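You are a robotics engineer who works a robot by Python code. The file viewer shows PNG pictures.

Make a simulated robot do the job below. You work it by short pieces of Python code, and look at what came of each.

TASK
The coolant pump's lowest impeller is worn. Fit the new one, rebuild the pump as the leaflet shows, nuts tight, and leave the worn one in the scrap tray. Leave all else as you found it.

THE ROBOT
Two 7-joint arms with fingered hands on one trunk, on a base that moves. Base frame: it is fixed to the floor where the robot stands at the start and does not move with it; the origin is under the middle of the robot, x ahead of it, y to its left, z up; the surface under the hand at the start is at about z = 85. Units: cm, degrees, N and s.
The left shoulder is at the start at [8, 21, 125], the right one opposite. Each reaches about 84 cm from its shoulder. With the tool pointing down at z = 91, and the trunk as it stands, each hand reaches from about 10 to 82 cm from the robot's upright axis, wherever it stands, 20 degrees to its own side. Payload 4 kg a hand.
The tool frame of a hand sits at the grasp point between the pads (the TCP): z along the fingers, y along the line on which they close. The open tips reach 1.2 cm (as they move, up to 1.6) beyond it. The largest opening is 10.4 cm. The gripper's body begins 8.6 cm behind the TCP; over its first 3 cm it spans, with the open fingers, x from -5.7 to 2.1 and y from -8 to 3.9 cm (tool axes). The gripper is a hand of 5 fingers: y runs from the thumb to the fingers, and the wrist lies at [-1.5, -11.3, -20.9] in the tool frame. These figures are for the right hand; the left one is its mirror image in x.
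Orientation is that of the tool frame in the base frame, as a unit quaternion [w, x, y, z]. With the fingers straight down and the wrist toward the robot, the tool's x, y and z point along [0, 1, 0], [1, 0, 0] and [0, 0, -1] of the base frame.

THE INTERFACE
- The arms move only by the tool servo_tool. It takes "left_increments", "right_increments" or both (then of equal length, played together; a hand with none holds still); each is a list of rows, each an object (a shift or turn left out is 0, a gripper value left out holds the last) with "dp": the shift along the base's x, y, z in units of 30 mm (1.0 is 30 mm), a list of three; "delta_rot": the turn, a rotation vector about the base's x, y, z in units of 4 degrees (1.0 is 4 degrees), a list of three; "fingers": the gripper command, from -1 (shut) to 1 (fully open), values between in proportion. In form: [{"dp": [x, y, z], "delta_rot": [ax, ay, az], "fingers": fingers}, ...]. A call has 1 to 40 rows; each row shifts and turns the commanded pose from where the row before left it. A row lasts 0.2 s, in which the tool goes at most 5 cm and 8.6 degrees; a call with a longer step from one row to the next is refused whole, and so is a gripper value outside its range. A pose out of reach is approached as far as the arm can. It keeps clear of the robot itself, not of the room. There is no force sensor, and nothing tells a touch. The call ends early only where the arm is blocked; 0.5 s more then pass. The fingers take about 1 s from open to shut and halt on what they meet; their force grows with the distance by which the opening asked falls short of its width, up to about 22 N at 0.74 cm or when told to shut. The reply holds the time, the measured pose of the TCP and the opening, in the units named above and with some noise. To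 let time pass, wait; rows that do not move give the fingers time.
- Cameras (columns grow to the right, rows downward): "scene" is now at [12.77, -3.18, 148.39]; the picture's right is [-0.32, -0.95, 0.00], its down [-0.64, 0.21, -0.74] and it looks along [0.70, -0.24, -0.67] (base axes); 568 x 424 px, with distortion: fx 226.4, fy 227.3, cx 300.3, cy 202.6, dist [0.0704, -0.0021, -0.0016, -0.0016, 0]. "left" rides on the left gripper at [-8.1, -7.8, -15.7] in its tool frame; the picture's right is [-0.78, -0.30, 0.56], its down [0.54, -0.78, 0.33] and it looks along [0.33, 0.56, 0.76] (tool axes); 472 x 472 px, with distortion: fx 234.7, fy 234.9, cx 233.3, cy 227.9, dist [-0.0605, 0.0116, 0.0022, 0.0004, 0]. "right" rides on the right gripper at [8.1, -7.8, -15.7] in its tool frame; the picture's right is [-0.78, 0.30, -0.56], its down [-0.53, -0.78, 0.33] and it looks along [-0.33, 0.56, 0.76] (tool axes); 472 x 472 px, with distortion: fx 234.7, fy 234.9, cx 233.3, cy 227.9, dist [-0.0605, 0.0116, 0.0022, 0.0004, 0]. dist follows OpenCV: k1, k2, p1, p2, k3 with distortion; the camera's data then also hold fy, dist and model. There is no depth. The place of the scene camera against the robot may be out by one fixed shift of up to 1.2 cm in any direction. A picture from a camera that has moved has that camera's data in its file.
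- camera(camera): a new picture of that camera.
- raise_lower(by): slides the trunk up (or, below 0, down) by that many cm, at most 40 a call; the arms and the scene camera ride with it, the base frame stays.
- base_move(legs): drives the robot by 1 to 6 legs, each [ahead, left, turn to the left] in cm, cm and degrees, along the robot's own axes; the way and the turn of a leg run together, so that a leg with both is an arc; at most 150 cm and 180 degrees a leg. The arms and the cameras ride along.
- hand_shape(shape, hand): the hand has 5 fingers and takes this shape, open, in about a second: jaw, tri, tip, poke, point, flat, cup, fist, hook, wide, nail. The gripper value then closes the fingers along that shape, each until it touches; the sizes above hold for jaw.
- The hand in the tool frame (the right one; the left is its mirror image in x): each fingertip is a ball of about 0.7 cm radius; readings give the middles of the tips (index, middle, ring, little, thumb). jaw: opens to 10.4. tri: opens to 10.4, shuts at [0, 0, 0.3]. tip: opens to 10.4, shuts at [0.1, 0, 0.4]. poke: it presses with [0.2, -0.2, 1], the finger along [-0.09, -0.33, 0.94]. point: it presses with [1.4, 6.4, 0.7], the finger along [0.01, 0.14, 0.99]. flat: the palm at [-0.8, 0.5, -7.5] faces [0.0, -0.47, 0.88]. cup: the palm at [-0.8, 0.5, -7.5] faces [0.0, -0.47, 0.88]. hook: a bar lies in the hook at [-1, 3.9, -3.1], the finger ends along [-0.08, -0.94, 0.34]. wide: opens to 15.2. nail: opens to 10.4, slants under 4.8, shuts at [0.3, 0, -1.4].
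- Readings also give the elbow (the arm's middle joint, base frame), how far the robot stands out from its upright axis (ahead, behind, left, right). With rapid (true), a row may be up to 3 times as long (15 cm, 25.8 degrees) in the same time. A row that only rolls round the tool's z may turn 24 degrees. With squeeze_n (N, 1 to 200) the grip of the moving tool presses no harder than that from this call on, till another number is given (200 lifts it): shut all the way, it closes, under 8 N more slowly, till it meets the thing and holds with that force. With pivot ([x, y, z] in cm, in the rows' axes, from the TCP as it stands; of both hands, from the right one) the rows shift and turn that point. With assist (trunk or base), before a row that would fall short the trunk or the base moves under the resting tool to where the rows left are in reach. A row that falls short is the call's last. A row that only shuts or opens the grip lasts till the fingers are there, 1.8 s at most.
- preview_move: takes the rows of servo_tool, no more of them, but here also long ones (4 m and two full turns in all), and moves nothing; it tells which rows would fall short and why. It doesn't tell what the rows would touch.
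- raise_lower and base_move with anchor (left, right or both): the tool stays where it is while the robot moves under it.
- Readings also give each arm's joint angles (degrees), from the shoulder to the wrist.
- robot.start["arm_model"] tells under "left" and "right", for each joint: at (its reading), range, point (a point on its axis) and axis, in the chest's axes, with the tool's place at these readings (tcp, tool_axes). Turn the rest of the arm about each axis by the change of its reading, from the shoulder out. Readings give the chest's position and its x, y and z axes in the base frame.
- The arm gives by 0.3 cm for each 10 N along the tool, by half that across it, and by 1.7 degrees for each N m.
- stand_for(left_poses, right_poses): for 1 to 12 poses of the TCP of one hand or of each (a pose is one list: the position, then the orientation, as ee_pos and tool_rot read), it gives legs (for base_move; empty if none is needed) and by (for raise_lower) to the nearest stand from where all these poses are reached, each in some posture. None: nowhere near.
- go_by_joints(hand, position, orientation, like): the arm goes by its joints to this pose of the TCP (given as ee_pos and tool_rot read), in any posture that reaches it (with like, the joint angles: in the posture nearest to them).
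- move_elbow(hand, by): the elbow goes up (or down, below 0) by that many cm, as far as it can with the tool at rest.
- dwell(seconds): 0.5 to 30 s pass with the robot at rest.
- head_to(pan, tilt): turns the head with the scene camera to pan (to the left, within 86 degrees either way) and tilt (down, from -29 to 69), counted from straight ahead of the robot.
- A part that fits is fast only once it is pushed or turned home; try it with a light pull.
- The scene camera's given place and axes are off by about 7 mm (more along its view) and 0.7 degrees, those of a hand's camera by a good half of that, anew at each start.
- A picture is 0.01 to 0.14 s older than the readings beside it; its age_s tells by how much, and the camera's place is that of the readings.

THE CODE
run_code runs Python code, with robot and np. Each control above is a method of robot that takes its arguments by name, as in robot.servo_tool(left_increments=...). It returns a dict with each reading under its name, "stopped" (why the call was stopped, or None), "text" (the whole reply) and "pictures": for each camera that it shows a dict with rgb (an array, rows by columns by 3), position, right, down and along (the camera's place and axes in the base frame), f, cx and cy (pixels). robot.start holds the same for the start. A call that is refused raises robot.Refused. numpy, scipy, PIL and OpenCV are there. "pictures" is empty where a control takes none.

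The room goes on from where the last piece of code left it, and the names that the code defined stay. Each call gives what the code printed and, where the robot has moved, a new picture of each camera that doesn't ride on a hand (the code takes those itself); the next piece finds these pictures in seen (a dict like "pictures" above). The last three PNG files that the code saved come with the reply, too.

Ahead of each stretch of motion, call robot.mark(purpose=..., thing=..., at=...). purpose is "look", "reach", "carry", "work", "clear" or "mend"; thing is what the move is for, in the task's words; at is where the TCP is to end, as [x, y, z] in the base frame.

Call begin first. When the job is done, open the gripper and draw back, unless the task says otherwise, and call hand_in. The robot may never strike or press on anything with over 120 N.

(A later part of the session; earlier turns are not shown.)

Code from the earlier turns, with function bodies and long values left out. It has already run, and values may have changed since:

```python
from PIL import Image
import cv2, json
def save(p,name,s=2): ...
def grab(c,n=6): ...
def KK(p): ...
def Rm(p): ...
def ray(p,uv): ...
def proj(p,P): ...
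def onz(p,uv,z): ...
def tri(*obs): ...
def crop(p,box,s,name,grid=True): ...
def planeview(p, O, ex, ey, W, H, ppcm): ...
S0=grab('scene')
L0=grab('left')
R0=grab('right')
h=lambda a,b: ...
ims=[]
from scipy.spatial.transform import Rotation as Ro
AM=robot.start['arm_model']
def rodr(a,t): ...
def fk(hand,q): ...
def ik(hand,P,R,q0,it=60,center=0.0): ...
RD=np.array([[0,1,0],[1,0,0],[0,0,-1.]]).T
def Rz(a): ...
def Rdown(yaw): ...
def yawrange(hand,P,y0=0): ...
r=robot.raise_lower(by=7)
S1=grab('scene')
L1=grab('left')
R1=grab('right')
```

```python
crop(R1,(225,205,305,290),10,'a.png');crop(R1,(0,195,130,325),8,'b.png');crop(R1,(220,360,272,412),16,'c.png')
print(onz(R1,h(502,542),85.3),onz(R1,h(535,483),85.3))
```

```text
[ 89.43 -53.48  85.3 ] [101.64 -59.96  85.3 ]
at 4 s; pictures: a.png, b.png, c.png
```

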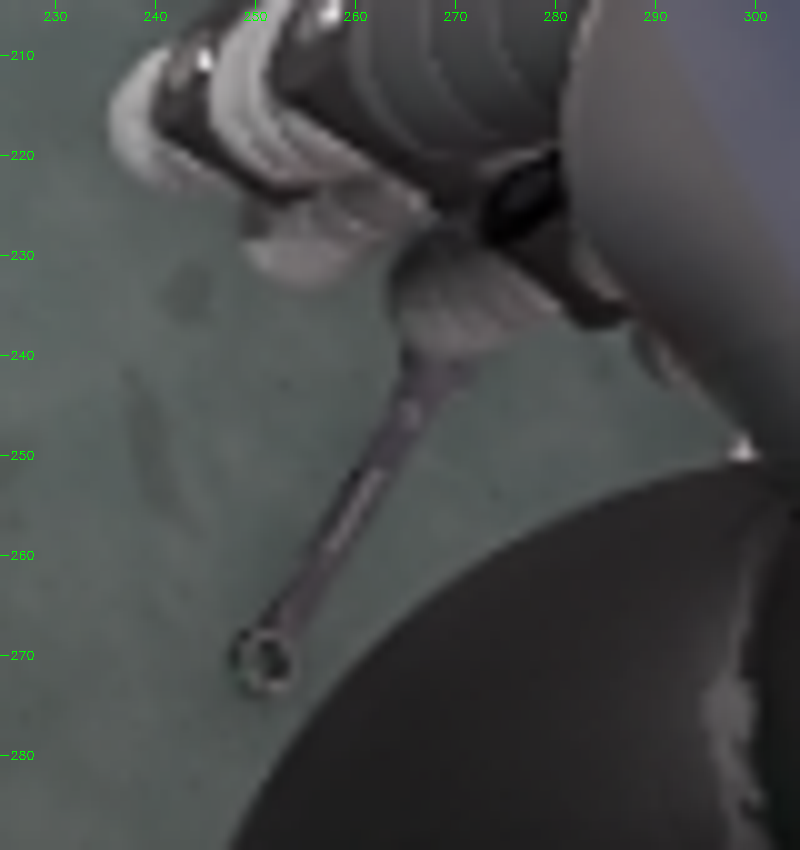

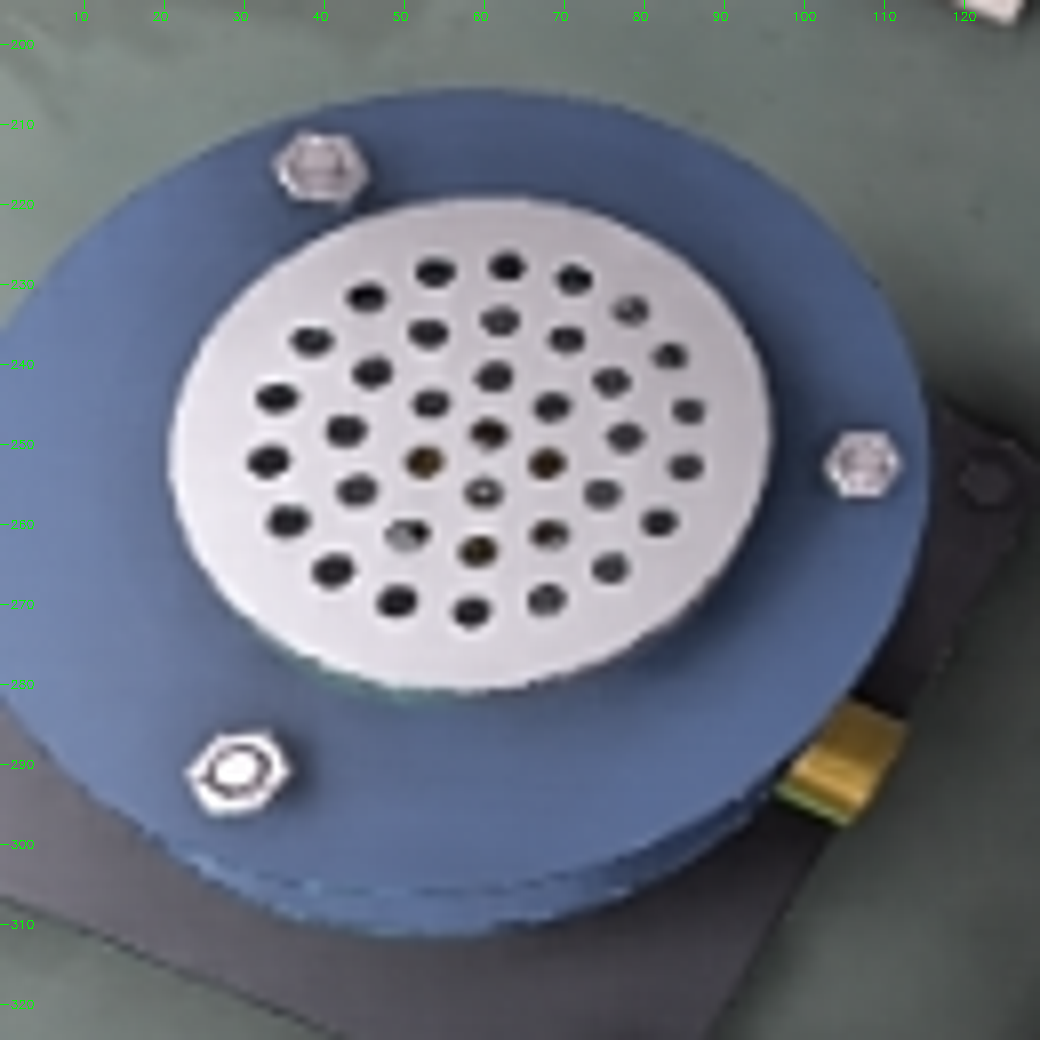

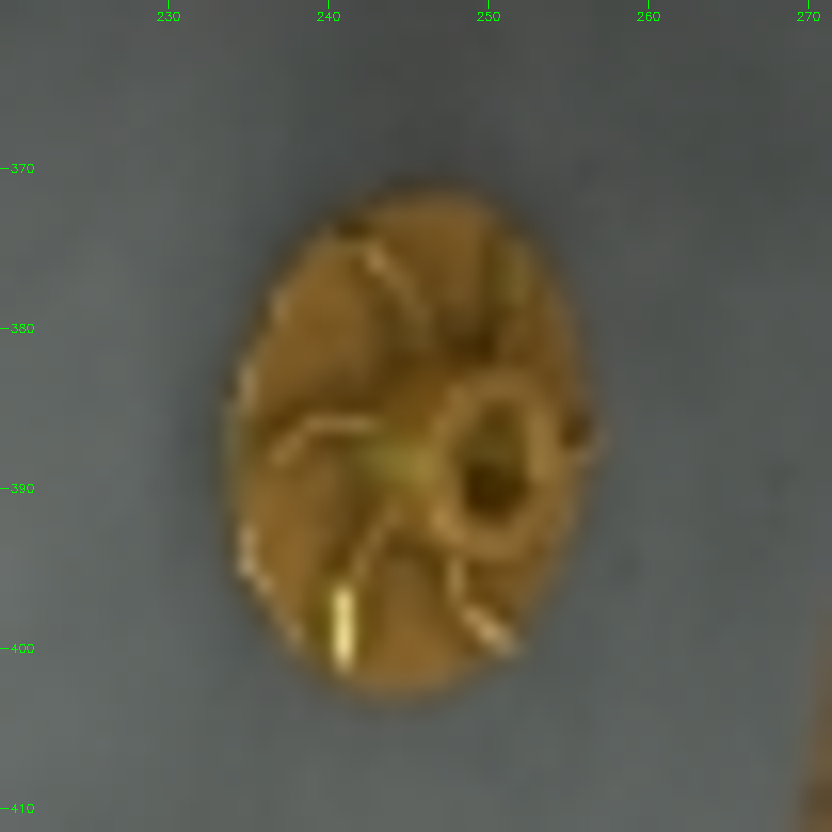

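```python
crop(S1,(330,165,390,215),14,'a.png')
print(tri((S1,h(720,399)),(R1,(251,270.5))))
print('imp',tri((S1,h(851,494)),(R1,(245,387))))
nR0={'A':(97.4,135.8),'B':(162,139.3),'C':(118.8,92.8)}
nR1={'A':(29.3,291),'B':(107.2,252.4),'C':(39.6,215.2)}
for k in 'ABC': print(k,tri((R0,nR0[k]),(R1,nR1[k])))
print('top',tri((R0,(129.8,115.9)),(R1,(60.6,248.6))))
a=planeview(R1,[125,10,85],[0,-1,0],[-1,0,0],90,90,10)
for x in range(40,126,10):
    cv2.line(a,(0,(125-x)*10),(900,(125-x)*10),(255,255,0),1); cv2.putText(a,str(x),(2,(125-x)*10-2),0,0.4,(0,255,0),1)
for y in range(-80,11,10):
    cv2.line(a,((10-y)*10,0),((10-y)*10,900),(255,255,0),1); cv2.putText(a,str(y),((10-y)*10+2,12),0,0.4,(0,255,0),1)
Image.fromarray(a).save('b.png')
def quat(R):
    q=Ro.from_matrix(R).as_quat(); return [float(q[3]),float(q[0]),float(q[1]),float(q[2])]
def Rq(q): return Ro.from_quat([q[1],q[2],q[3],q[0]]).as_matrix()
for yaw in (62,-118):
    print(robot.stand_for(right_poses=[[96,-57,86]+quat(Rdown(yaw))])['text'])
```

```text
(array([ 88.78, -52.83,  86.93]), [array([-1. ,  0.3]), array([1.2, 0.8])])
imp (array([ 57.6 , -55.09,  85.01]), [array([-2.4,  1.1]), array([3.1, 1.8])])
A (array([ 71.58,  -4.09, 100.19]), [array([-0.2, -0.1]), array([ 0.2, -0. ])])
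B (array([ 79.77, -12.12,  99.98]), [array([0.1, 0.1]), array([-0.2,  0. ])])
C (array([ 82.73,  -1.  , 100.04]), [array([0.3, 0.2]), array([-0.4, -0. ])])
top (array([ 78.07,  -5.74, 101.69]), [array([0., 0.]), array([-0.,  0.])])
legs: None
by: None
legs: None
by: None
at 4 s; pictures: scene, a.png, b.png
```

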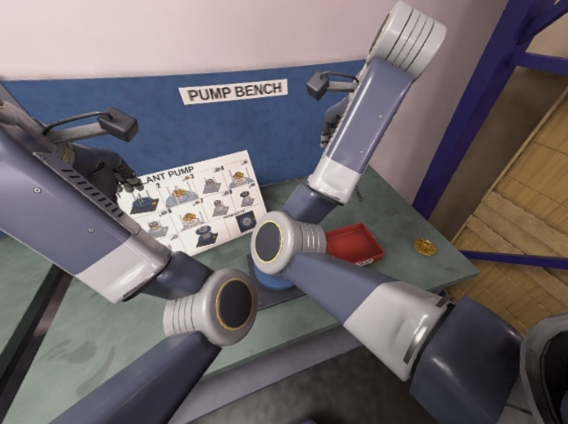

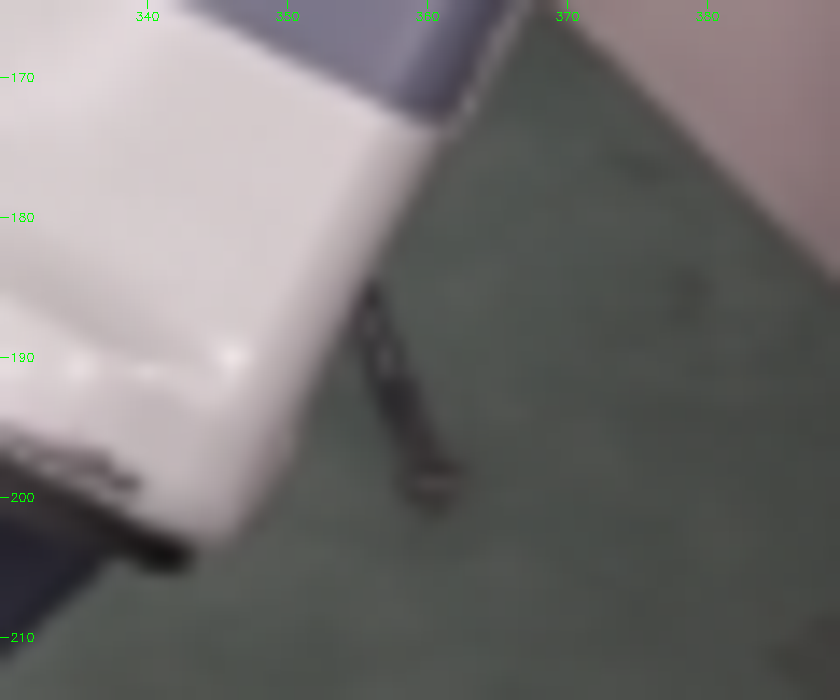

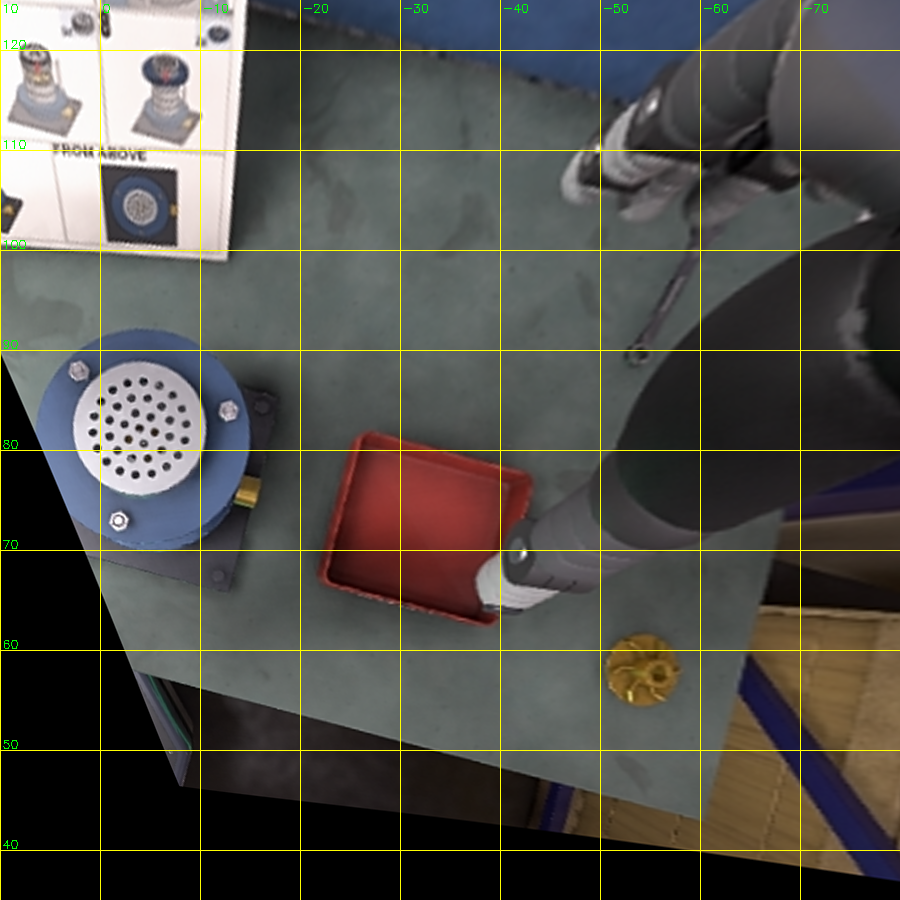

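```python
def Rax(a,t): return rodr(a,np.radians(t))
hd=np.array([12.2,-6.5,0]);hd/=np.linalg.norm(hd)
for d in (5,8):
  P=np.array([89.4,-53.4,86])+d*hd
  for yaw in (62,-118,-28):
    for tilt in (0,15,30,45):
        R=Rax(np.cross([0,0,-1],hd),tilt)@Rdown(yaw)
        for hand in ('right','left'):
            r=robot.stand_for(**{hand+'_poses':[list(map(float,P))+quat(R)]})
            print(d,yaw,tilt,hand,r['text'].replace('\n',' '))
```

```text
5 62 0 right legs: [[7.5, -60.0, 0.0], [0.0, 0.0, 60.0]] by: -20.0
5 62 0 left legs: [[7.5, -60.0, 0.0], [0.0, 0.0, -60.0]] by: -20.0
5 62 15 right legs: [[7.5, -52.5, 0.0], [0.0, 0.0, 60.0]] by: -20.0
5 62 15 left legs: [[7.5, -52.5, 0.0], [0.0, 0.0, -60.0]] by: -20.0
5 62 30 right legs: [[7.5, -37.5, 0.0], [0.0, 0.0, 30.0]] by: -20.0
5 62 30 left legs: [[7.5, -60.0, 0.0], [0.0, 0.0, -30.0]] by: -20.0
5 62 45 right legs: [[7.5, -37.5, 0.0], [0.0, 0.0, 15.0]] by: -20.0
5 62 45 left legs: [[7.5, -52.5, 0.0], [0.0, 0.0, -30.0]] by: -20.0
5 -118 0 right legs: None by: None
5 -118 0 left legs: None by: None
5 -118 15 right legs: [[7.5, -30.0, 0.0], [0.0, 0.0, 60.0]] by: -20.0
5 -118 15 left legs: [[7.5, -37.5, 0.0], [0.0, 0.0, -60.0]] by: -20.0
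5 -118 30 right legs: [[7.5, -22.5, 0.0], [0.0, 0.0, 30.0]] by: -30.0
5 -118 30 left legs: [[7.5, -37.5, 0.0], [0.0, 0.0, -60.0]] by: -20.0
5 -118 45 right legs: [[7.5, -15.0, 0.0], [0.0, 0.0, 30.0]] by: -20.0
5 -118 45 left legs: [[7.5, -22.5, 0.0], [0.0, 0.0, -60.0]] by: -20.0
5 -28 0 right legs: [[7.5, -30.0, 0.0], [0.0, 0.0, 30.0]] by: -20.0
5 -28 0 left legs: [[7.5, -37.5, 0.0], [0.0, 0.0, -60.0]] by: -10.0
5 -28 15 right legs: [[7.5, -22.5, 0.0], [0.0, 0.0, 15.0]] by: -20.0
5 -28 15 left legs: [[7.5, -45.0, 0.0], [0.0, 0.0, -30.0]] by: -20.0
5 -28 30 right legs: [[7.5, -15.0, 0.0], [0.0, 0.0, 15.0]] by: -20.0
5 -28 30 left legs: [[7.5, -37.5, 0.0], [0.0, 0.0, -30.0]] by: -20.0
5 -28 45 right legs: [[7.5, -15.0, 0.0]] by: -30.0
5 -28 45 left legs: [[7.5, -37.5, 0.0], [0.0, 0.0, -30.0]] by: -20.0
8 62 0 right legs: None by: None
8 62 0 left legs: [[7.5, -60.0, 0.0], [0.0, 0.0, -60.0]] by: -20.0
8 62 15 right legs: [[7.5, -60.0, 0.0], [0.0, 0.0, 60.0]] by: -20.0
8 62 15 left legs: [[7.5, -60.0, 0.0], [0.0, 0.0, -60.0]] by: -20.0
8 62 30 right legs: [[7.5, -45.0, 0.0], [0.0, 0.0, 30.0]] by: -20.0
8 62 30 left legs: [[7.5, -45.0, 0.0], [0.0, 0.0, -60.0]] by: -20.0
8 62 45 right legs: [[7.5, -37.5, 0.0], [0.0, 0.0, 30.0]] by: -20.0
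8 62 45 left legs: [[7.5, -60.0, 0.0], [0.0, 0.0, -30.0]] by: -20.0
8 -118 0 right legs: None by: None
8 -118 0 left legs: None by: None
8 -118 15 right legs: [[7.5, -30.0, 0.0], [0.0, 0.0, 60.0]] by: -20.0
8 -118 15 left legs: None by: None
8 -118 30 right legs: [[7.5, -30.0, 0.0], [0.0, 0.0, 60.0]] by: -30.0
8 -118 30 left legs: [[7.5, -37.5, 0.0], [0.0, 0.0, -60.0]] by: -20.0
8 -118 45 right legs: [[7.5, -22.5, 0.0], [0.0, 0.0, 30.0]] by: -30.0
8 -118 45 left legs: [[7.5, -30.0, 0.0], [0.0, 0.0, -60.0]] by: -30.0
8 -28 0 right legs: [[7.5, -37.5, 0.0], [0.0, 0.0, 30.0]] by: -20.0
8 -28 0 left legs: [[7.5, -37.5, 0.0], [0.0, 0.0, -60.0]] by: -20.0
8 -28 15 right legs: [[7.5, -22.5, 0.0], [0.0, 0.0, 30.0]] by: -20.0
8 -28 15 left legs: [[7.5, -30.0, 0.0], [0.0, 0.0, -60.0]] by: -20.0
8 -28 30 right legs: [[7.5, -22.5, 0.0], [0.0, 0.0, 15.0]] by: -20.0
8 -28 30 left legs: [[7.5, -45.0, 0.0], [0.0, 0.0, -30.0]] by: -20.0
8 -28 45 right legs: [[7.5, -15.0, 0.0], [0.0, 0.0, 15.0]] by: -30.0
8 -28 45 left legs: [[7.5, -37.5, 0.0], [0.0, 0.0, -30.0]] by: -30.0
at 4 s; pictures: scene
```

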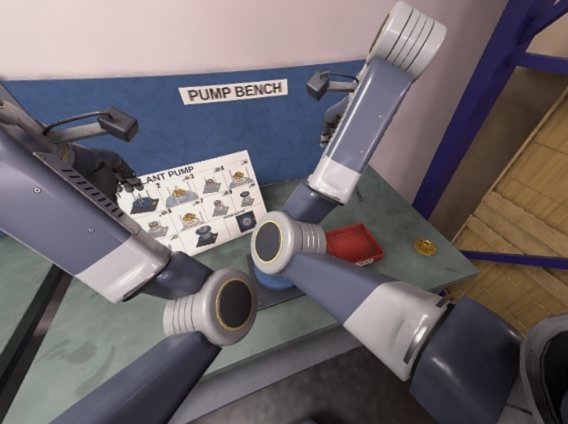

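```python
PC=np.array([78.04,-5.74,0]);U=np.array([np.cos(np.radians(-15)),np.sin(np.radians(-15)),0]);V=np.array([-U[1],U[0],0]);Z=np.array([0,0,1.])
def uvz(P): P=np.array(P)-PC; return np.array([P@U,P@V,P[2]])
def xyz(u,v,z): return PC+u*U+v*V+z*Z
def line_uz(obs,ax=(0,2)):
    A=np.zeros((2,2));b=np.zeros(2)
    for p,uv in obs:
        d=ray(p,uv);o=uvz(p['position'])[list(ax)];d=np.array([d@U,d@V,d[2]])[list(ax)];d/=np.linalg.norm(d)
        M=np.eye(2)-np.outer(d,d);A+=M;b+=M@o
    return np.linalg.solve(A,b)
print('shelf',line_uz([(S0,h(560,643)),(L0,h(535,592)),(L0,h(900,515)),(S1,h(600,725))]))
print('edge',line_uz([(S0,h(700,505)),(L0,h(700,487)),(R1,h(200,815)),(L1,h(600,835))]))
print('rack beam (v,z)',line_uz([(S0,h(1000,503)),(S1,h(1050,518)),(R1,h(600,870))],(1,2)))
print('back',uvz(onz(R1,h(400,330),85)), 'ring',uvz([89.4,-53.4,86]))
print('leaflet',uvz(onz(R1,h(253,393),85)),uvz(tri((R1,h(361,171)),(L1,h(616,103)),(R0,h(496,85)))[0]))
for z in (25,30,35): print('base corner',z,uvz(onz(L1,h(830,775),z)),uvz(onz(L1,h(815,870),z)),uvz(onz(R1,h(25,775),z)),uvz(onz(R1,h(50,860),z)))
print('robot',uvz([28.3,18.2,0]))
for z in (25,30,35): print('base0',z,onz(L0,h(835,760),z),onz(L0,h(815,875),z),onz(L0,h(940,728),z),onz(R0,h(20,740),z),onz(R0,h(50,860),z))
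save(S0,'a.png')
```

```text
shelf [-13.06  15.11]
edge [-19.66  84.02]
rack beam (v,z) [-80.57  84.15]
back [ 46.9  -12.96  85.  ] ring [ 23.31 -43.1   86.  ]
leaflet [22.4  -1.15 85.  ] [ 37.44   1.64 110.33]
base corner 25 [-30.54  23.94  25.  ] [-42.43  34.41  25.  ] [-31.83  -2.38  25.  ] [-41.43 -13.3   25.  ]
base corner 30 [-29.7   23.65  30.  ] [-41.09  33.67  30.  ] [-30.85  -2.58  30.  ] [-40.05 -13.04  30.  ]
base corner 35 [-28.87  23.36  35.  ] [-39.74  32.93  35.  ] [-29.87  -2.79  35.  ] [-38.66 -12.77  35.  ]
robot [-54.24  10.25   0.  ]
base0 25 [27.01 11.51 25.  ] [13.51 23.72 25.  ] [26.63 -4.8  25.  ] [28.07 -9.05 25.  ] [ 15. -23.  25.]
base0 30 [27.77 11.31 30.  ] [14.87 22.97 30.  ] [27.4  -4.25 30.  ] [28.87 -9.41 30.  ] [ 16.38 -22.74  30.  ]
base0 35 [28.52 11.12 35.  ] [16.24 22.22 35.  ] [28.17 -3.7  35.  ] [29.67 -9.77 35.  ] [ 17.77 -22.47  35.  ]
at 4 s; pictures: a.png
```

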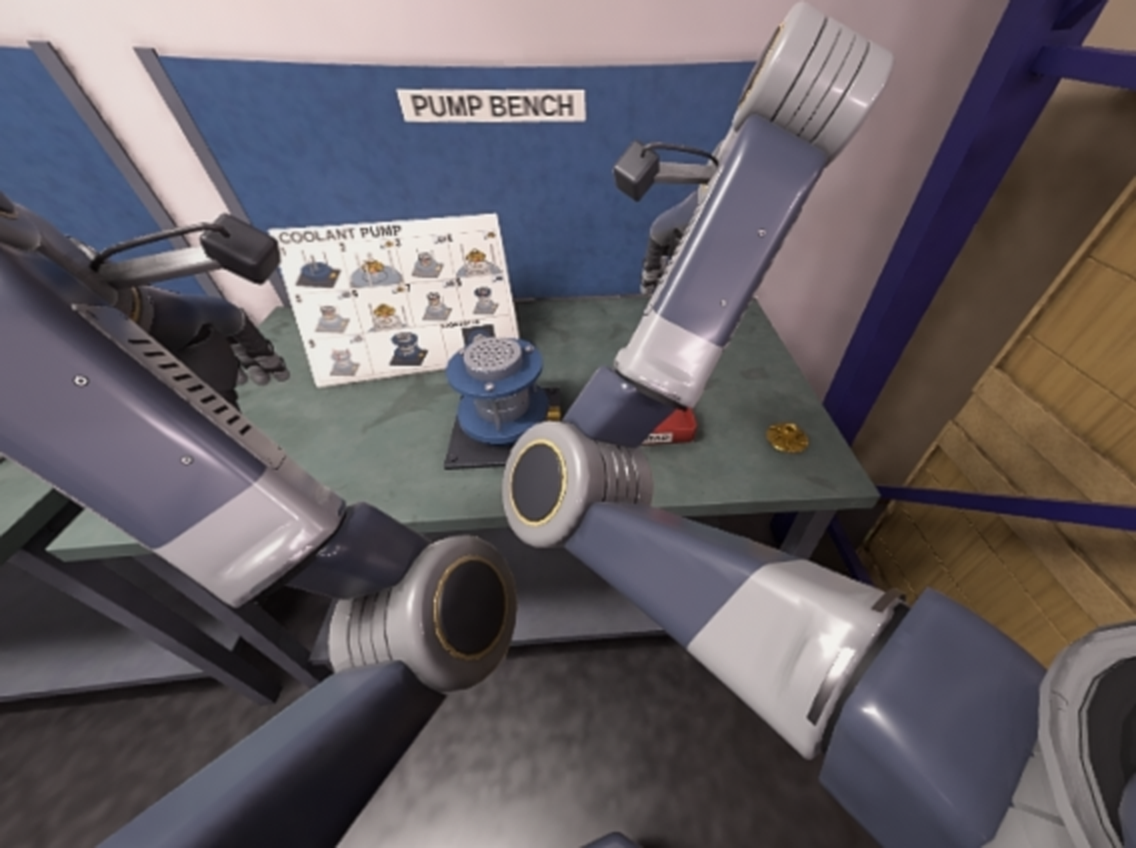

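```python
def tochest(P,R,stand):
    u0,v0,th,cz=stand
    Rc=Rz(-15+th);return Rc.T@(np.array(P)-xyz(u0,v0,cz)),Rc.T@R
Pg=np.array([89.4,-53.4,85.4])+8*hd
for th in (30,40,45,50,60):
  for v0 in (-30,-36,-42,-48):
    out=[]
    for cz in (108,113):
      for tilt in (0,10):
        R=Rax(np.cross([0,0,-1],hd),tilt)@Rdown(62)
        P,Rr=tochest(Pg,R,(-46.5,v0,th,cz))
        q,e,pts=ik('right',P,Rr,AM['right']['at'],150,0.1)
        w=P+Rr@np.array([-1.5,-11.3,-20.9])
        out.append((round(e,1),round(np.linalg.norm(w-[7.6,-21,0]),1)))
    print(th,v0,[tuple(map(float,o)) for o in out],np.round(q))
```

```text
30 -30 [(0.5, 60.6), (0.0, 57.0), (0.7, 61.0), (0.0, 57.4)] [ 32.  73.  41.  27.  -1. -89. -99.]
30 -36 [(0.1, 59.8), (0.0, 56.1), (0.2, 60.1), (0.0, 56.5)] [ 25.  70.  37.  32.   2. -88. -93.]
30 -42 [(0.1, 59.5), (0.0, 55.9), (0.2, 59.8), (0.0, 56.3)] [ 20.  69.  34.  34.   5. -85. -87.]
30 -48 [(0.1, 59.8), (0.0, 56.3), (0.3, 60.1), (0.0, 56.7)] [ 15.  69.  30.  31.   6. -80. -82.]
40 -30 [(0.0, 59.2), (0.0, 55.5), (0.1, 59.5), (0.0, 55.9)] [  41.   72.   53.   35.  -12.  -95. -106.]
40 -36 [(0.0, 57.9), (0.0, 54.3), (0.0, 58.3), (0.0, 54.7)] [  33.   68.   48.   41.   -7.  -94. -100.]
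40 -42 [(0.0, 57.3), (0.0, 53.7), (0.0, 57.7), (0.0, 54.1)] [ 28.  66.  43.  44.  -1. -92. -92.]
40 -48 [(0.0, 57.3), (0.0, 53.8), (0.0, 57.7), (0.0, 54.2)] [ 23.  65.  37.  44.   2. -88. -86.]
45 -30 [(0.0, 58.8), (0.0, 55.1), (0.0, 59.1), (0.0, 55.5)] [  46.   73.   61.   37.  -19.  -97. -110.]
45 -36 [(0.0, 57.3), (0.0, 53.7), (0.0, 57.7), (0.0, 54.1)] [  37.   70.   57.   44.  -14.  -96. -104.]
45 -42 [(0.0, 56.5), (0.0, 52.9), (0.0, 56.9), (0.0, 53.3)] [ 31.  66.  49.  47.  -7. -95. -96.]
45 -48 [(0.0, 56.3), (0.0, 52.8), (0.0, 56.7), (0.0, 53.2)] [ 27.  64.  42.  48.  -1. -91. -89.]
50 -30 [(0.0, 58.6), (0.0, 55.0), (0.0, 59.0), (0.0, 55.4)] [  51.   75.   69.   38.  -27.  -97. -114.]
50 -36 [(0.0, 57.0), (0.0, 53.3), (0.0, 57.3), (0.0, 53.7)] [  42.   72.   65.   46.  -22.  -97. -109.]
50 -42 [(0.0, 56.0), (0.0, 52.3), (0.0, 56.3), (0.0, 52.7)] [  35.   68.   58.   50.  -14.  -96. -102.]
50 -48 [(0.0, 55.6), (0.0, 52.0), (0.0, 56.0), (0.0, 52.4)] [ 31.  65.  49.  51.  -6. -94. -93.]
60 -30 [(0.0, 59.0), (0.0, 55.4), (0.1, 59.3), (0.0, 55.7)] [  65.   79.   79.   36.  -38.  -97. -119.]
60 -36 [(0.0, 57.0), (0.0, 53.3), (0.0, 57.3), (0.0, 53.7)] [  54.   77.   79.   46.  -36.  -97. -117.]
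60 -42 [(0.0, 55.5), (0.0, 51.9), (0.0, 55.9), (0.0, 52.3)] [  46.   74.   74.   51.  -30.  -97. -112.]
60 -48 [(0.0, 54.7), (0.0, 51.1), (0.0, 55.1), (0.0, 51.5)] [  40.   69.   64.   54.  -20.  -96. -103.]
at 4 s; pictures: none, as the robot has not moved
```

```python
ST=r
def drive_to(u,v,th,cur):
    x,y,hh=cur['robot x, y, heading']; T=xyz(u,v,0); dth=(-15+th)-hh
    d=Rz(-hh-dth/2)@(T-np.array([x,y,0])); s=np.sinc(np.radians(dth)/2/np.pi)
    return [float(d[0]/s),float(d[1]/s),float(dth)]
cur={'robot x, y, heading':[28.3,18.28,-15.0]}
leg=drive_to(-47,-42,45,cur);print(leg)
robot.mark(purpose="reach",thing="spanner",at=[96.5,-57.2,86])
r=robot.base_move(legs=[leg]);print(r['stopped'],r['robot x, y, heading'],uvz(list(r['robot x, y, heading'][:2])+[0]))
S2a=grab('scene',3);L2a=grab('left',4);R2a=grab('right',4)
ST=r
print(r['text'])
save(L2a,'a.png');save(R2a,'b.png')
```

```text
[-13.664317438678092, -52.461714645050044, 45.0]
None [21.32, -33.47, 29.5] [-47.61 -41.47   0.  ]
time_s: 7.4
left_ee_pos: [58.29, 5.27, 125.82]
left_tool_rot: [0.001, 0.503, 0.864, -0.001]
left_opening: 10.38
left_shape: jaw
left_fingertips: [[-0.58, 5.8, 0.29], [1.13, 5.9, 0.43], [2.77, 6.0, 0.02], [4.29, 5.73, -1.93], [0.01, -5.9, 0.27]]
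left_joint angles: [-36.6, 73.8, 34.9, 100.4, -46.7, -115.6, -27.8]
left_elbow: [45.62, -15.73, 121.68]
right_ee_pos: [80.21, -29.05, 127.38]
right_tool_rot: [0.001, 0.503, 0.864, -0.001]
right_opening: 10.37
right_shape: jaw
right_fingertips: [[0.63, 5.82, 0.31], [-1.14, 5.93, 0.39], [-2.82, 5.97, -0.02], [-4.33, 5.69, -1.86], [-0.02, -5.85, 0.22]]
right_joint angles: [-21.5, 80.2, 40.0, 93.8, -42.8, -115.6, -39.4]
right_elbow: [55.78, -23.97, 125.47]
trunk travel left (down, up): [-69.4, 14.6]
robot x, y, heading: [21.32, -33.47, 29.5]
stands out: [61.2, 27.0, 30.2, 31.7]
chest position: [21.45, -33.18, 131.8]
chest axes: [[0.8697, 0.4936, -0.0034], [-0.4936, 0.8697, -0.0013], [0.0023, 0.0028, 1.0]]
head pan, tilt: [-18.6, 42.3]
at 7 s; pictures: scene, a.png, b.png
```

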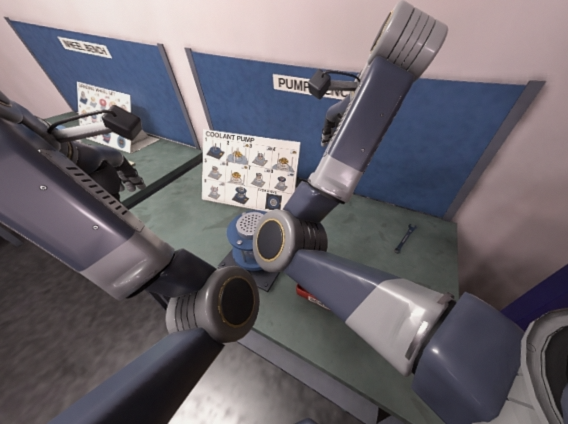

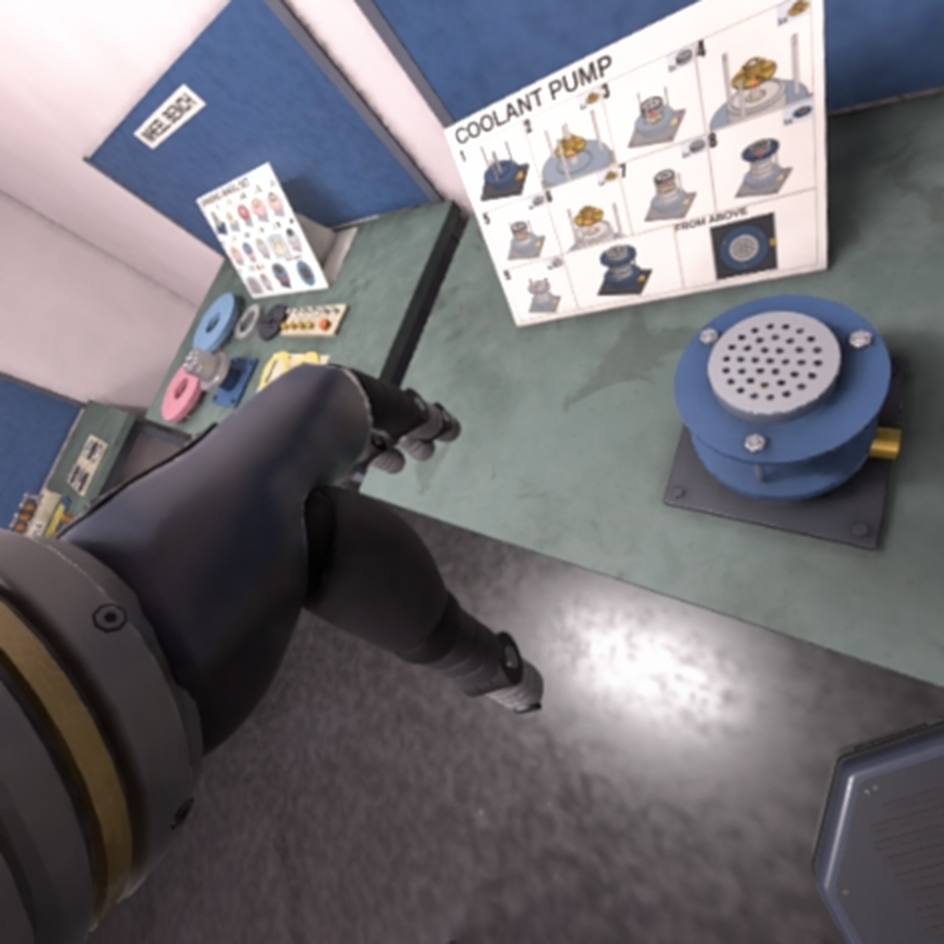

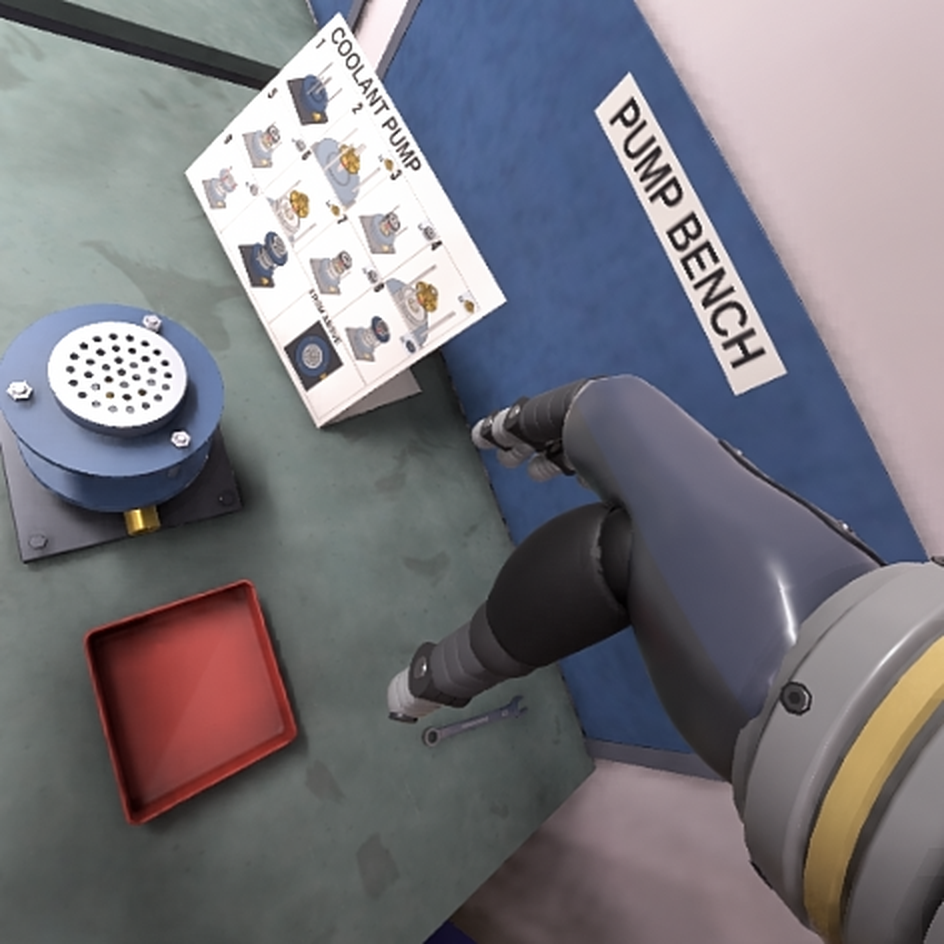

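```python
r=robot.raise_lower(by=-20)
r=robot.hand_shape(shape='nail',hand='right');ST=r
print(r['text'])
ps=[robot.camera(camera='right') for _ in range(8)]
print(ps[0]['text'],ps[0]['taken'])
for q in ps: p=q['pictures']['right'];print(p['position'],p['right'],p['along'])
R2=grab('right');L2=grab('left');S2=grab('scene')
save(L2,'a.png');save(R2,'b.png');crop(R2a,(200,335,275,385),14,'c.png')
```

```text
time_s: 11.2
left_ee_pos: [58.42, 5.11, 105.9]
left_tool_rot: [0.0, 0.503, 0.864, -0.001]
left_opening: 10.38
left_shape: jaw
left_fingertips: [[-0.58, 5.8, 0.29], [1.13, 5.9, 0.43], [2.77, 6.0, 0.02], [4.29, 5.73, -1.93], [0.01, -5.9, 0.27]]
left_joint angles: [-36.7, 73.6, 35.0, 100.4, -46.5, -115.4, -27.8]
left_elbow: [45.82, -15.97, 102.19]
right_ee_pos: [80.36, -29.2, 107.38]
right_tool_rot: [-0.001, 0.504, 0.864, -0.001]
right_opening: 9.78
right_shape: nail
right_fingertips: [[-0.04, 5.85, 0.17], [-0.92, -0.38, -4.28], [-2.59, -0.71, -4.99], [-3.68, -0.98, -5.5], [-0.02, -5.85, 0.22]]
right_joint angles: [-21.5, 79.9, 40.0, 93.8, -42.6, -115.4, -39.2]
right_elbow: [56.03, -24.55, 105.21]
trunk travel left (down, up): [-49.4, 34.6]
robot x, y, heading: [21.32, -33.48, 29.5]
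stands out: [60.3, 27.0, 30.0, 31.8]
chest position: [21.47, -33.45, 112.08]
chest axes: [[0.8697, 0.4935, -0.003], [-0.4935, 0.8698, 0.0003], [0.0028, 0.0012, 1.0]]
head pan, tilt: [-18.6, 42.3]
taken 
[ 69.61 -25.91 123.08] [ 0.64 -0.53  0.56] [ 0.65 -0.02 -0.76]
[ 69.62 -25.91 123.07] [ 0.64 -0.53  0.56] [ 0.65 -0.02 -0.76]
[ 69.62 -25.91 123.07] [ 0.64 -0.53  0.56] [ 0.65 -0.02 -0.76]
[ 69.62 -25.91 123.07] [ 0.64 -0.53  0.56] [ 0.65 -0.02 -0.76]
[ 69.62 -25.91 123.07] [ 0.64 -0.53  0.56] [ 0.65 -0.02 -0.76]
[ 69.62 -25.91 123.07] [ 0.64 -0.53  0.56] [ 0.65 -0.02 -0.76]
[ 69.62 -25.91 123.07] [ 0.64 -0.53  0.56] [ 0.65 -0.02 -0.76]
[ 69.62 -25.91 123.07] [ 0.64 -0.53  0.56] [ 0.65 -0.02 -0.76]
at 16 s; pictures: scene, a.png, b.png, c.png
```

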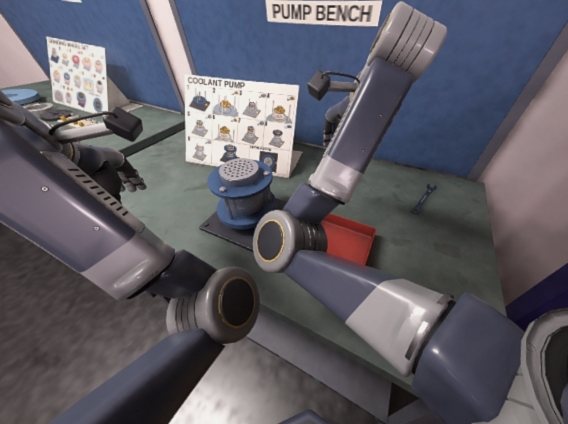

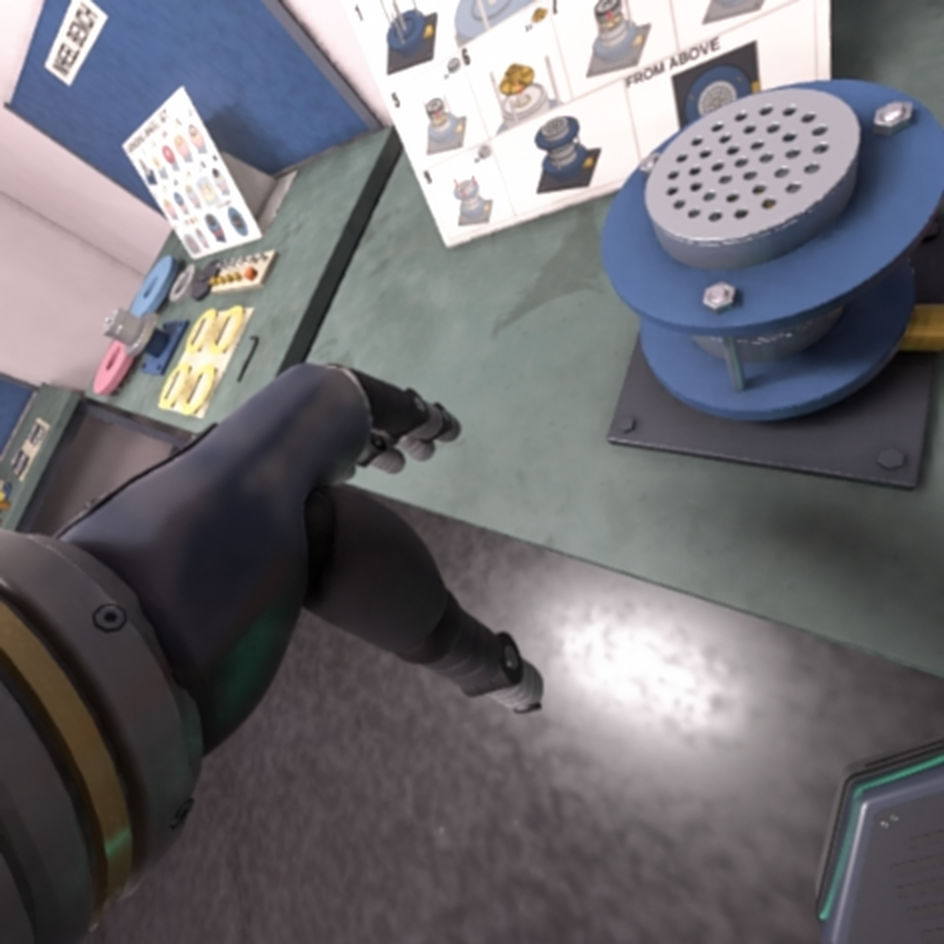

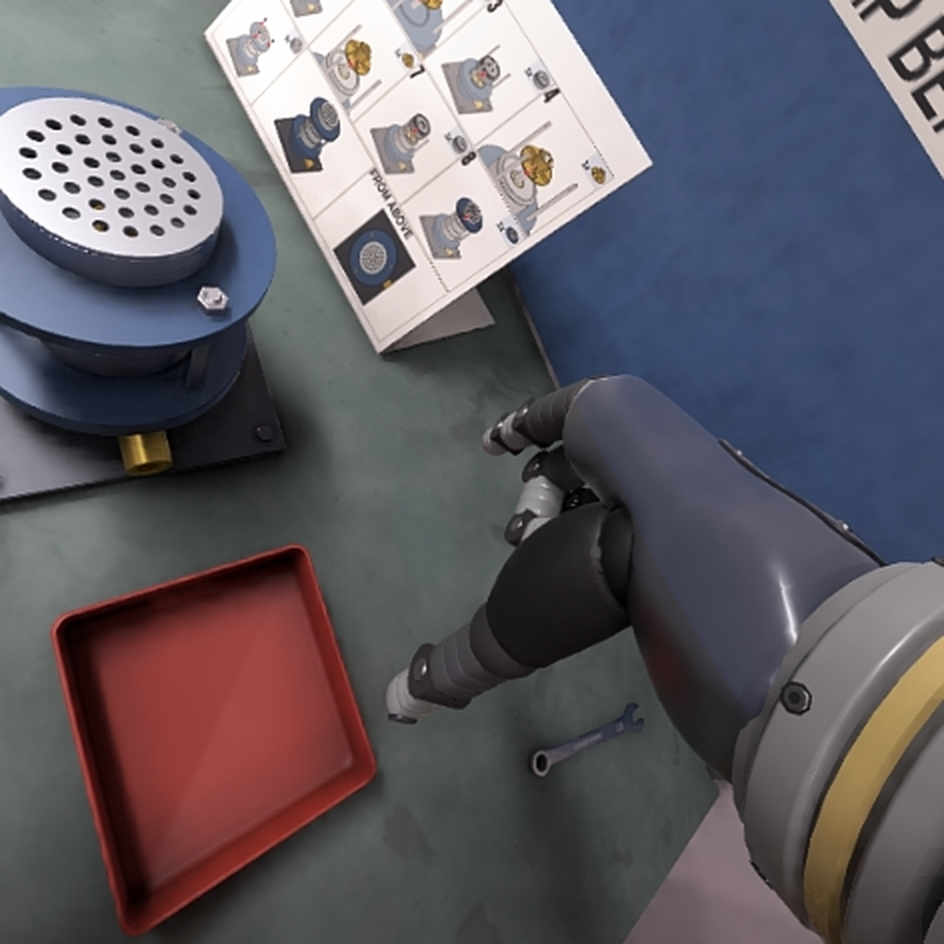

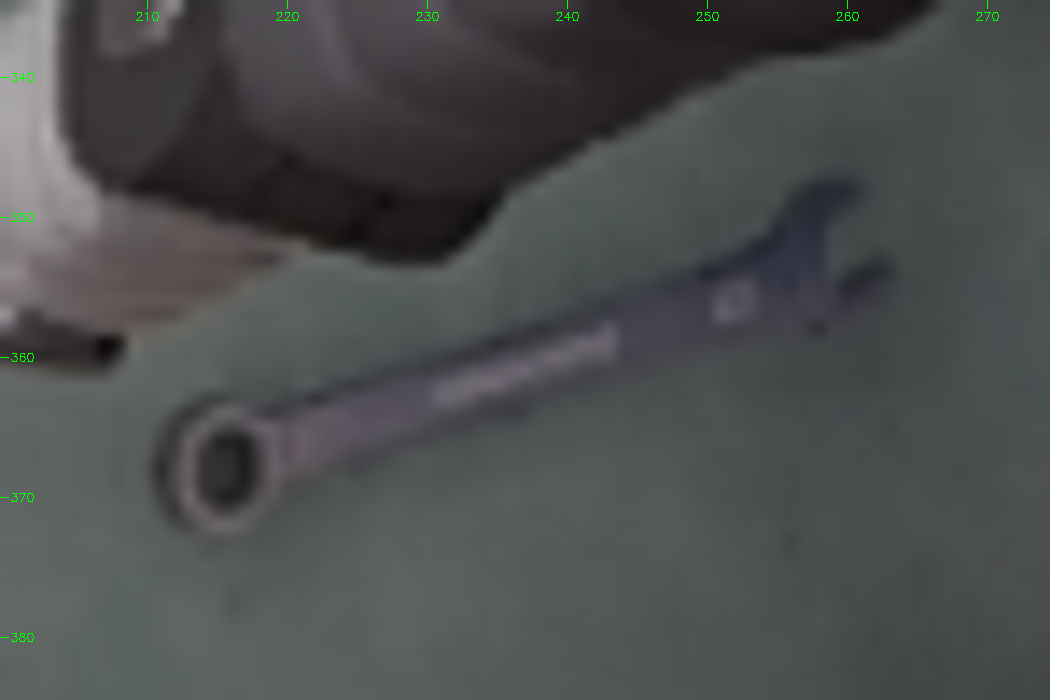

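```python
from scipy.ndimage import map_coordinates, gaussian_filter
def gray(p): return p['rgb'].astype(float).mean(2)
def topview(p,c,z,half,ppcm):
    # x up, y left
    return planeview(p,[c[0]+half,c[1]+half,z],[0,-1,0],[-1,0,0],2*half,2*half,ppcm)
ims=[topview(p,PC,101.7,9,25) for p in (R0,R1,R2a,R2,L0,L1,L2a,L2)]
Image.fromarray(np.vstack([np.hstack(ims[:4]),np.hstack(ims[4:])])).save('a.png')
```

```text
at 16 s; pictures: a.png
```

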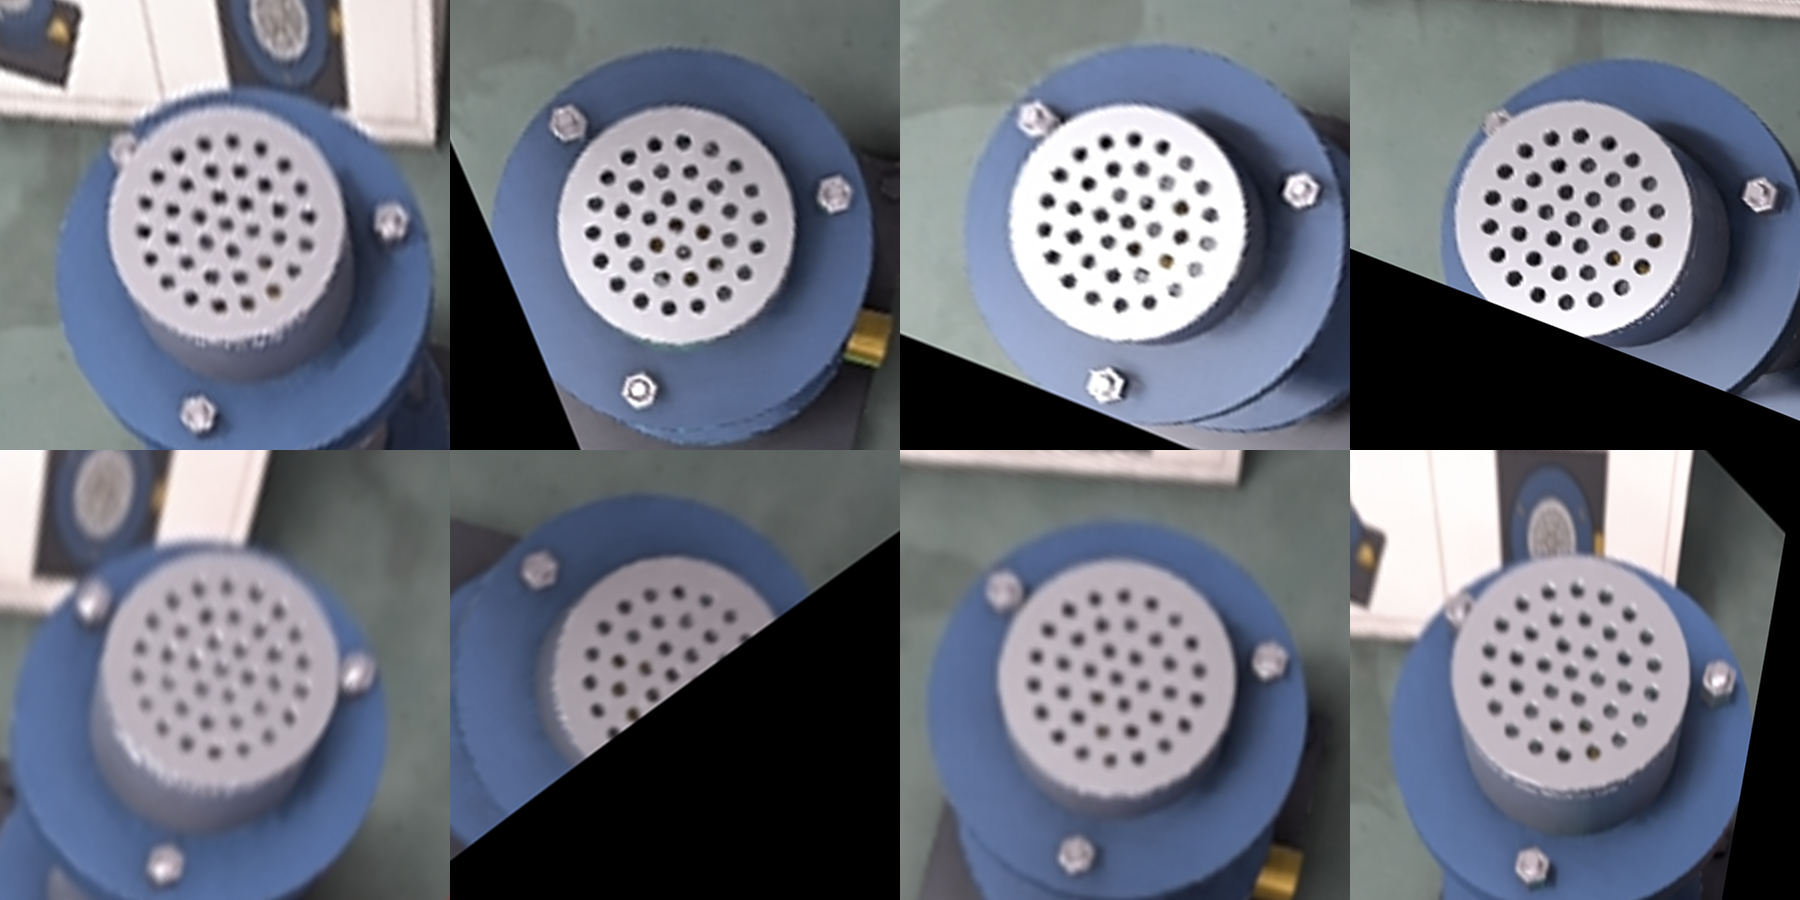

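```python
MOUNT={'right':(np.array([8.1,-7.8,-15.7]),None),'left':(np.array([-8.1,-7.8,-15.7]),None)}
def orth(R): u,s,vt=np.linalg.svd(R); return u@vt
# nominal mount rotation from start data
for hnd,p in (('right',R0),('left',L0)):
    Rt=Rq(robot.start[hnd+'_tool_rot']); print(Rt.T@Rm(p), Rt.T@(p['position']-robot.start[hnd+'_ee_pos']))
views={'R0':R0,'R1':R1,'R2a':R2a,'R2':R2,'L0':L0,'L1':L1,'L2a':L2a,'L2':L2}
for k,p in views.items(): p['cam']='right' if k[0]=='R' else 'left'
def holes(p,c0=PC,z=101.7):
    a=topview(p,c0,z,6,40).astype(float).mean(2)
    bg=cv2.morphologyEx(a.astype(np.float32),cv2.MORPH_CLOSE,cv2.getStructuringElement(cv2.MORPH_ELLIPSE,(41,41)))
    d=(bg-a)/np.maximum(bg,1)
    n,lab,st,ce=cv2.connectedComponentsWithStats((d>0.2).astype(np.uint8))
    out=[]
    for i in range(1,n):
        if 80<st[i,4]<800 and st[i,2]<34 and st[i,3]<34:
            m=cv2.dilate((lab==i).astype(np.uint8),np.ones((7,7)))>0
            w=np.clip((d-0.08)/0.25,0,1)*m; yy,xx=np.mgrid[:a.shape[0],:a.shape[1]]
            cy,cx=(w*yy).sum()/w.sum(),(w*xx).sum()/w.sum()
            P=np.array([c0[0]+6-cy/40,c0[1]+6-cx/40,z])
            if np.linalg.norm(P[:2]-c0[:2])<3.85: out.append(P)
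    return np.array(out)
ref=holes(R1);print(len(ref),ref.mean(0))
OBS=[] # (view,pointid,uv,weight)
PTS={}
for k,p in views.items():
    H=holes(p); sh=np.zeros(3)
    for it in range(3):
        D=np.linalg.norm((H-sh)[:,None]-ref[None],axis=2); j=D.argmin(1); ok=D.min(1)<0.45
        sh=np.median(H[ok]-ref[j[ok]],0)
    ok=np.linalg.norm(H-sh-ref[j],axis=1)<0.15
    print(k,len(H),ok.sum(),sh)
    for P,jj in zip(H[ok],j[ok]):
        uv=proj(p,P)[0]
        if 4<uv[0]<467 and 4<uv[1]<467: OBS.append((k,'h%d'%jj,uv,0.5)); PTS['h%d'%jj]=ref[jj]
lBR=tri((R1,h(253,393)),(R2,h(381,353)),(R2a,h(319,427)),(L2a,h(827,269)))[0]
lTR=tri((R1,h(361,171)),(R2,h(653,162)),(R2a,h(507,300)),(R0,h(496,85)))[0]
lBL=tri((R0,h(89,50)),(R2,h(205,34)),(R2a,h(185,174)),(L2,h(446,247)))[0]
print(lBR,lTR,lBL)
lex=(lBR-lBL);LW=np.linalg.norm(lex);lex/=LW;ley=lBR-lTR;ley-=lex*(ley@lex);LH=np.linalg.norm(ley);ley/=LH;lO=lBL-ley*LH
print(LW,LH)
lv={k:planeview(p,lO-lex-ley,lex,ley,LW+2,LH+2,12) for k,p in views.items()}
ims=list(lv.values())
Image.fromarray(np.vstack([np.hstack(ims[:4]),np.hstack(ims[4:])])).save('a.png')
Image.fromarray(planeview(R2,lO,lex,ley,LW,LH,32)).save('b.png')
```

```text
[[-0.78 -0.54 -0.33]
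 [ 0.3  -0.78  0.56]
 [-0.56  0.33  0.76]] [  8.42  -7.77 -15.71]
[[-0.78  0.54  0.33]
 [-0.3  -0.78  0.55]
 [ 0.56  0.33  0.76]] [ -7.97  -7.83 -15.83]
37 [ 78.04  -5.77 101.7 ]
R0 37 37 [0.06 0.01 0.  ]
R1 37 37 [0. 0. 0.]
R2a 37 37 [ 0.12 -0.05  0.  ]
R2 37 37 [0.25 0.12 0.  ]
L0 37 37 [0.22 0.22 0.  ]
L1 23 22 [-0.01  0.16  0.  ]
L2a 37 37 [-0.11  0.38  0.  ]
L2 37 37 [0.11 0.23 0.  ]
[100.   -12.59  83.57] [114.18 -13.85 110.77] [102.44  29.83  84.17]
42.49542567976427 30.69259584845409
at 16 s; pictures: b.png
```

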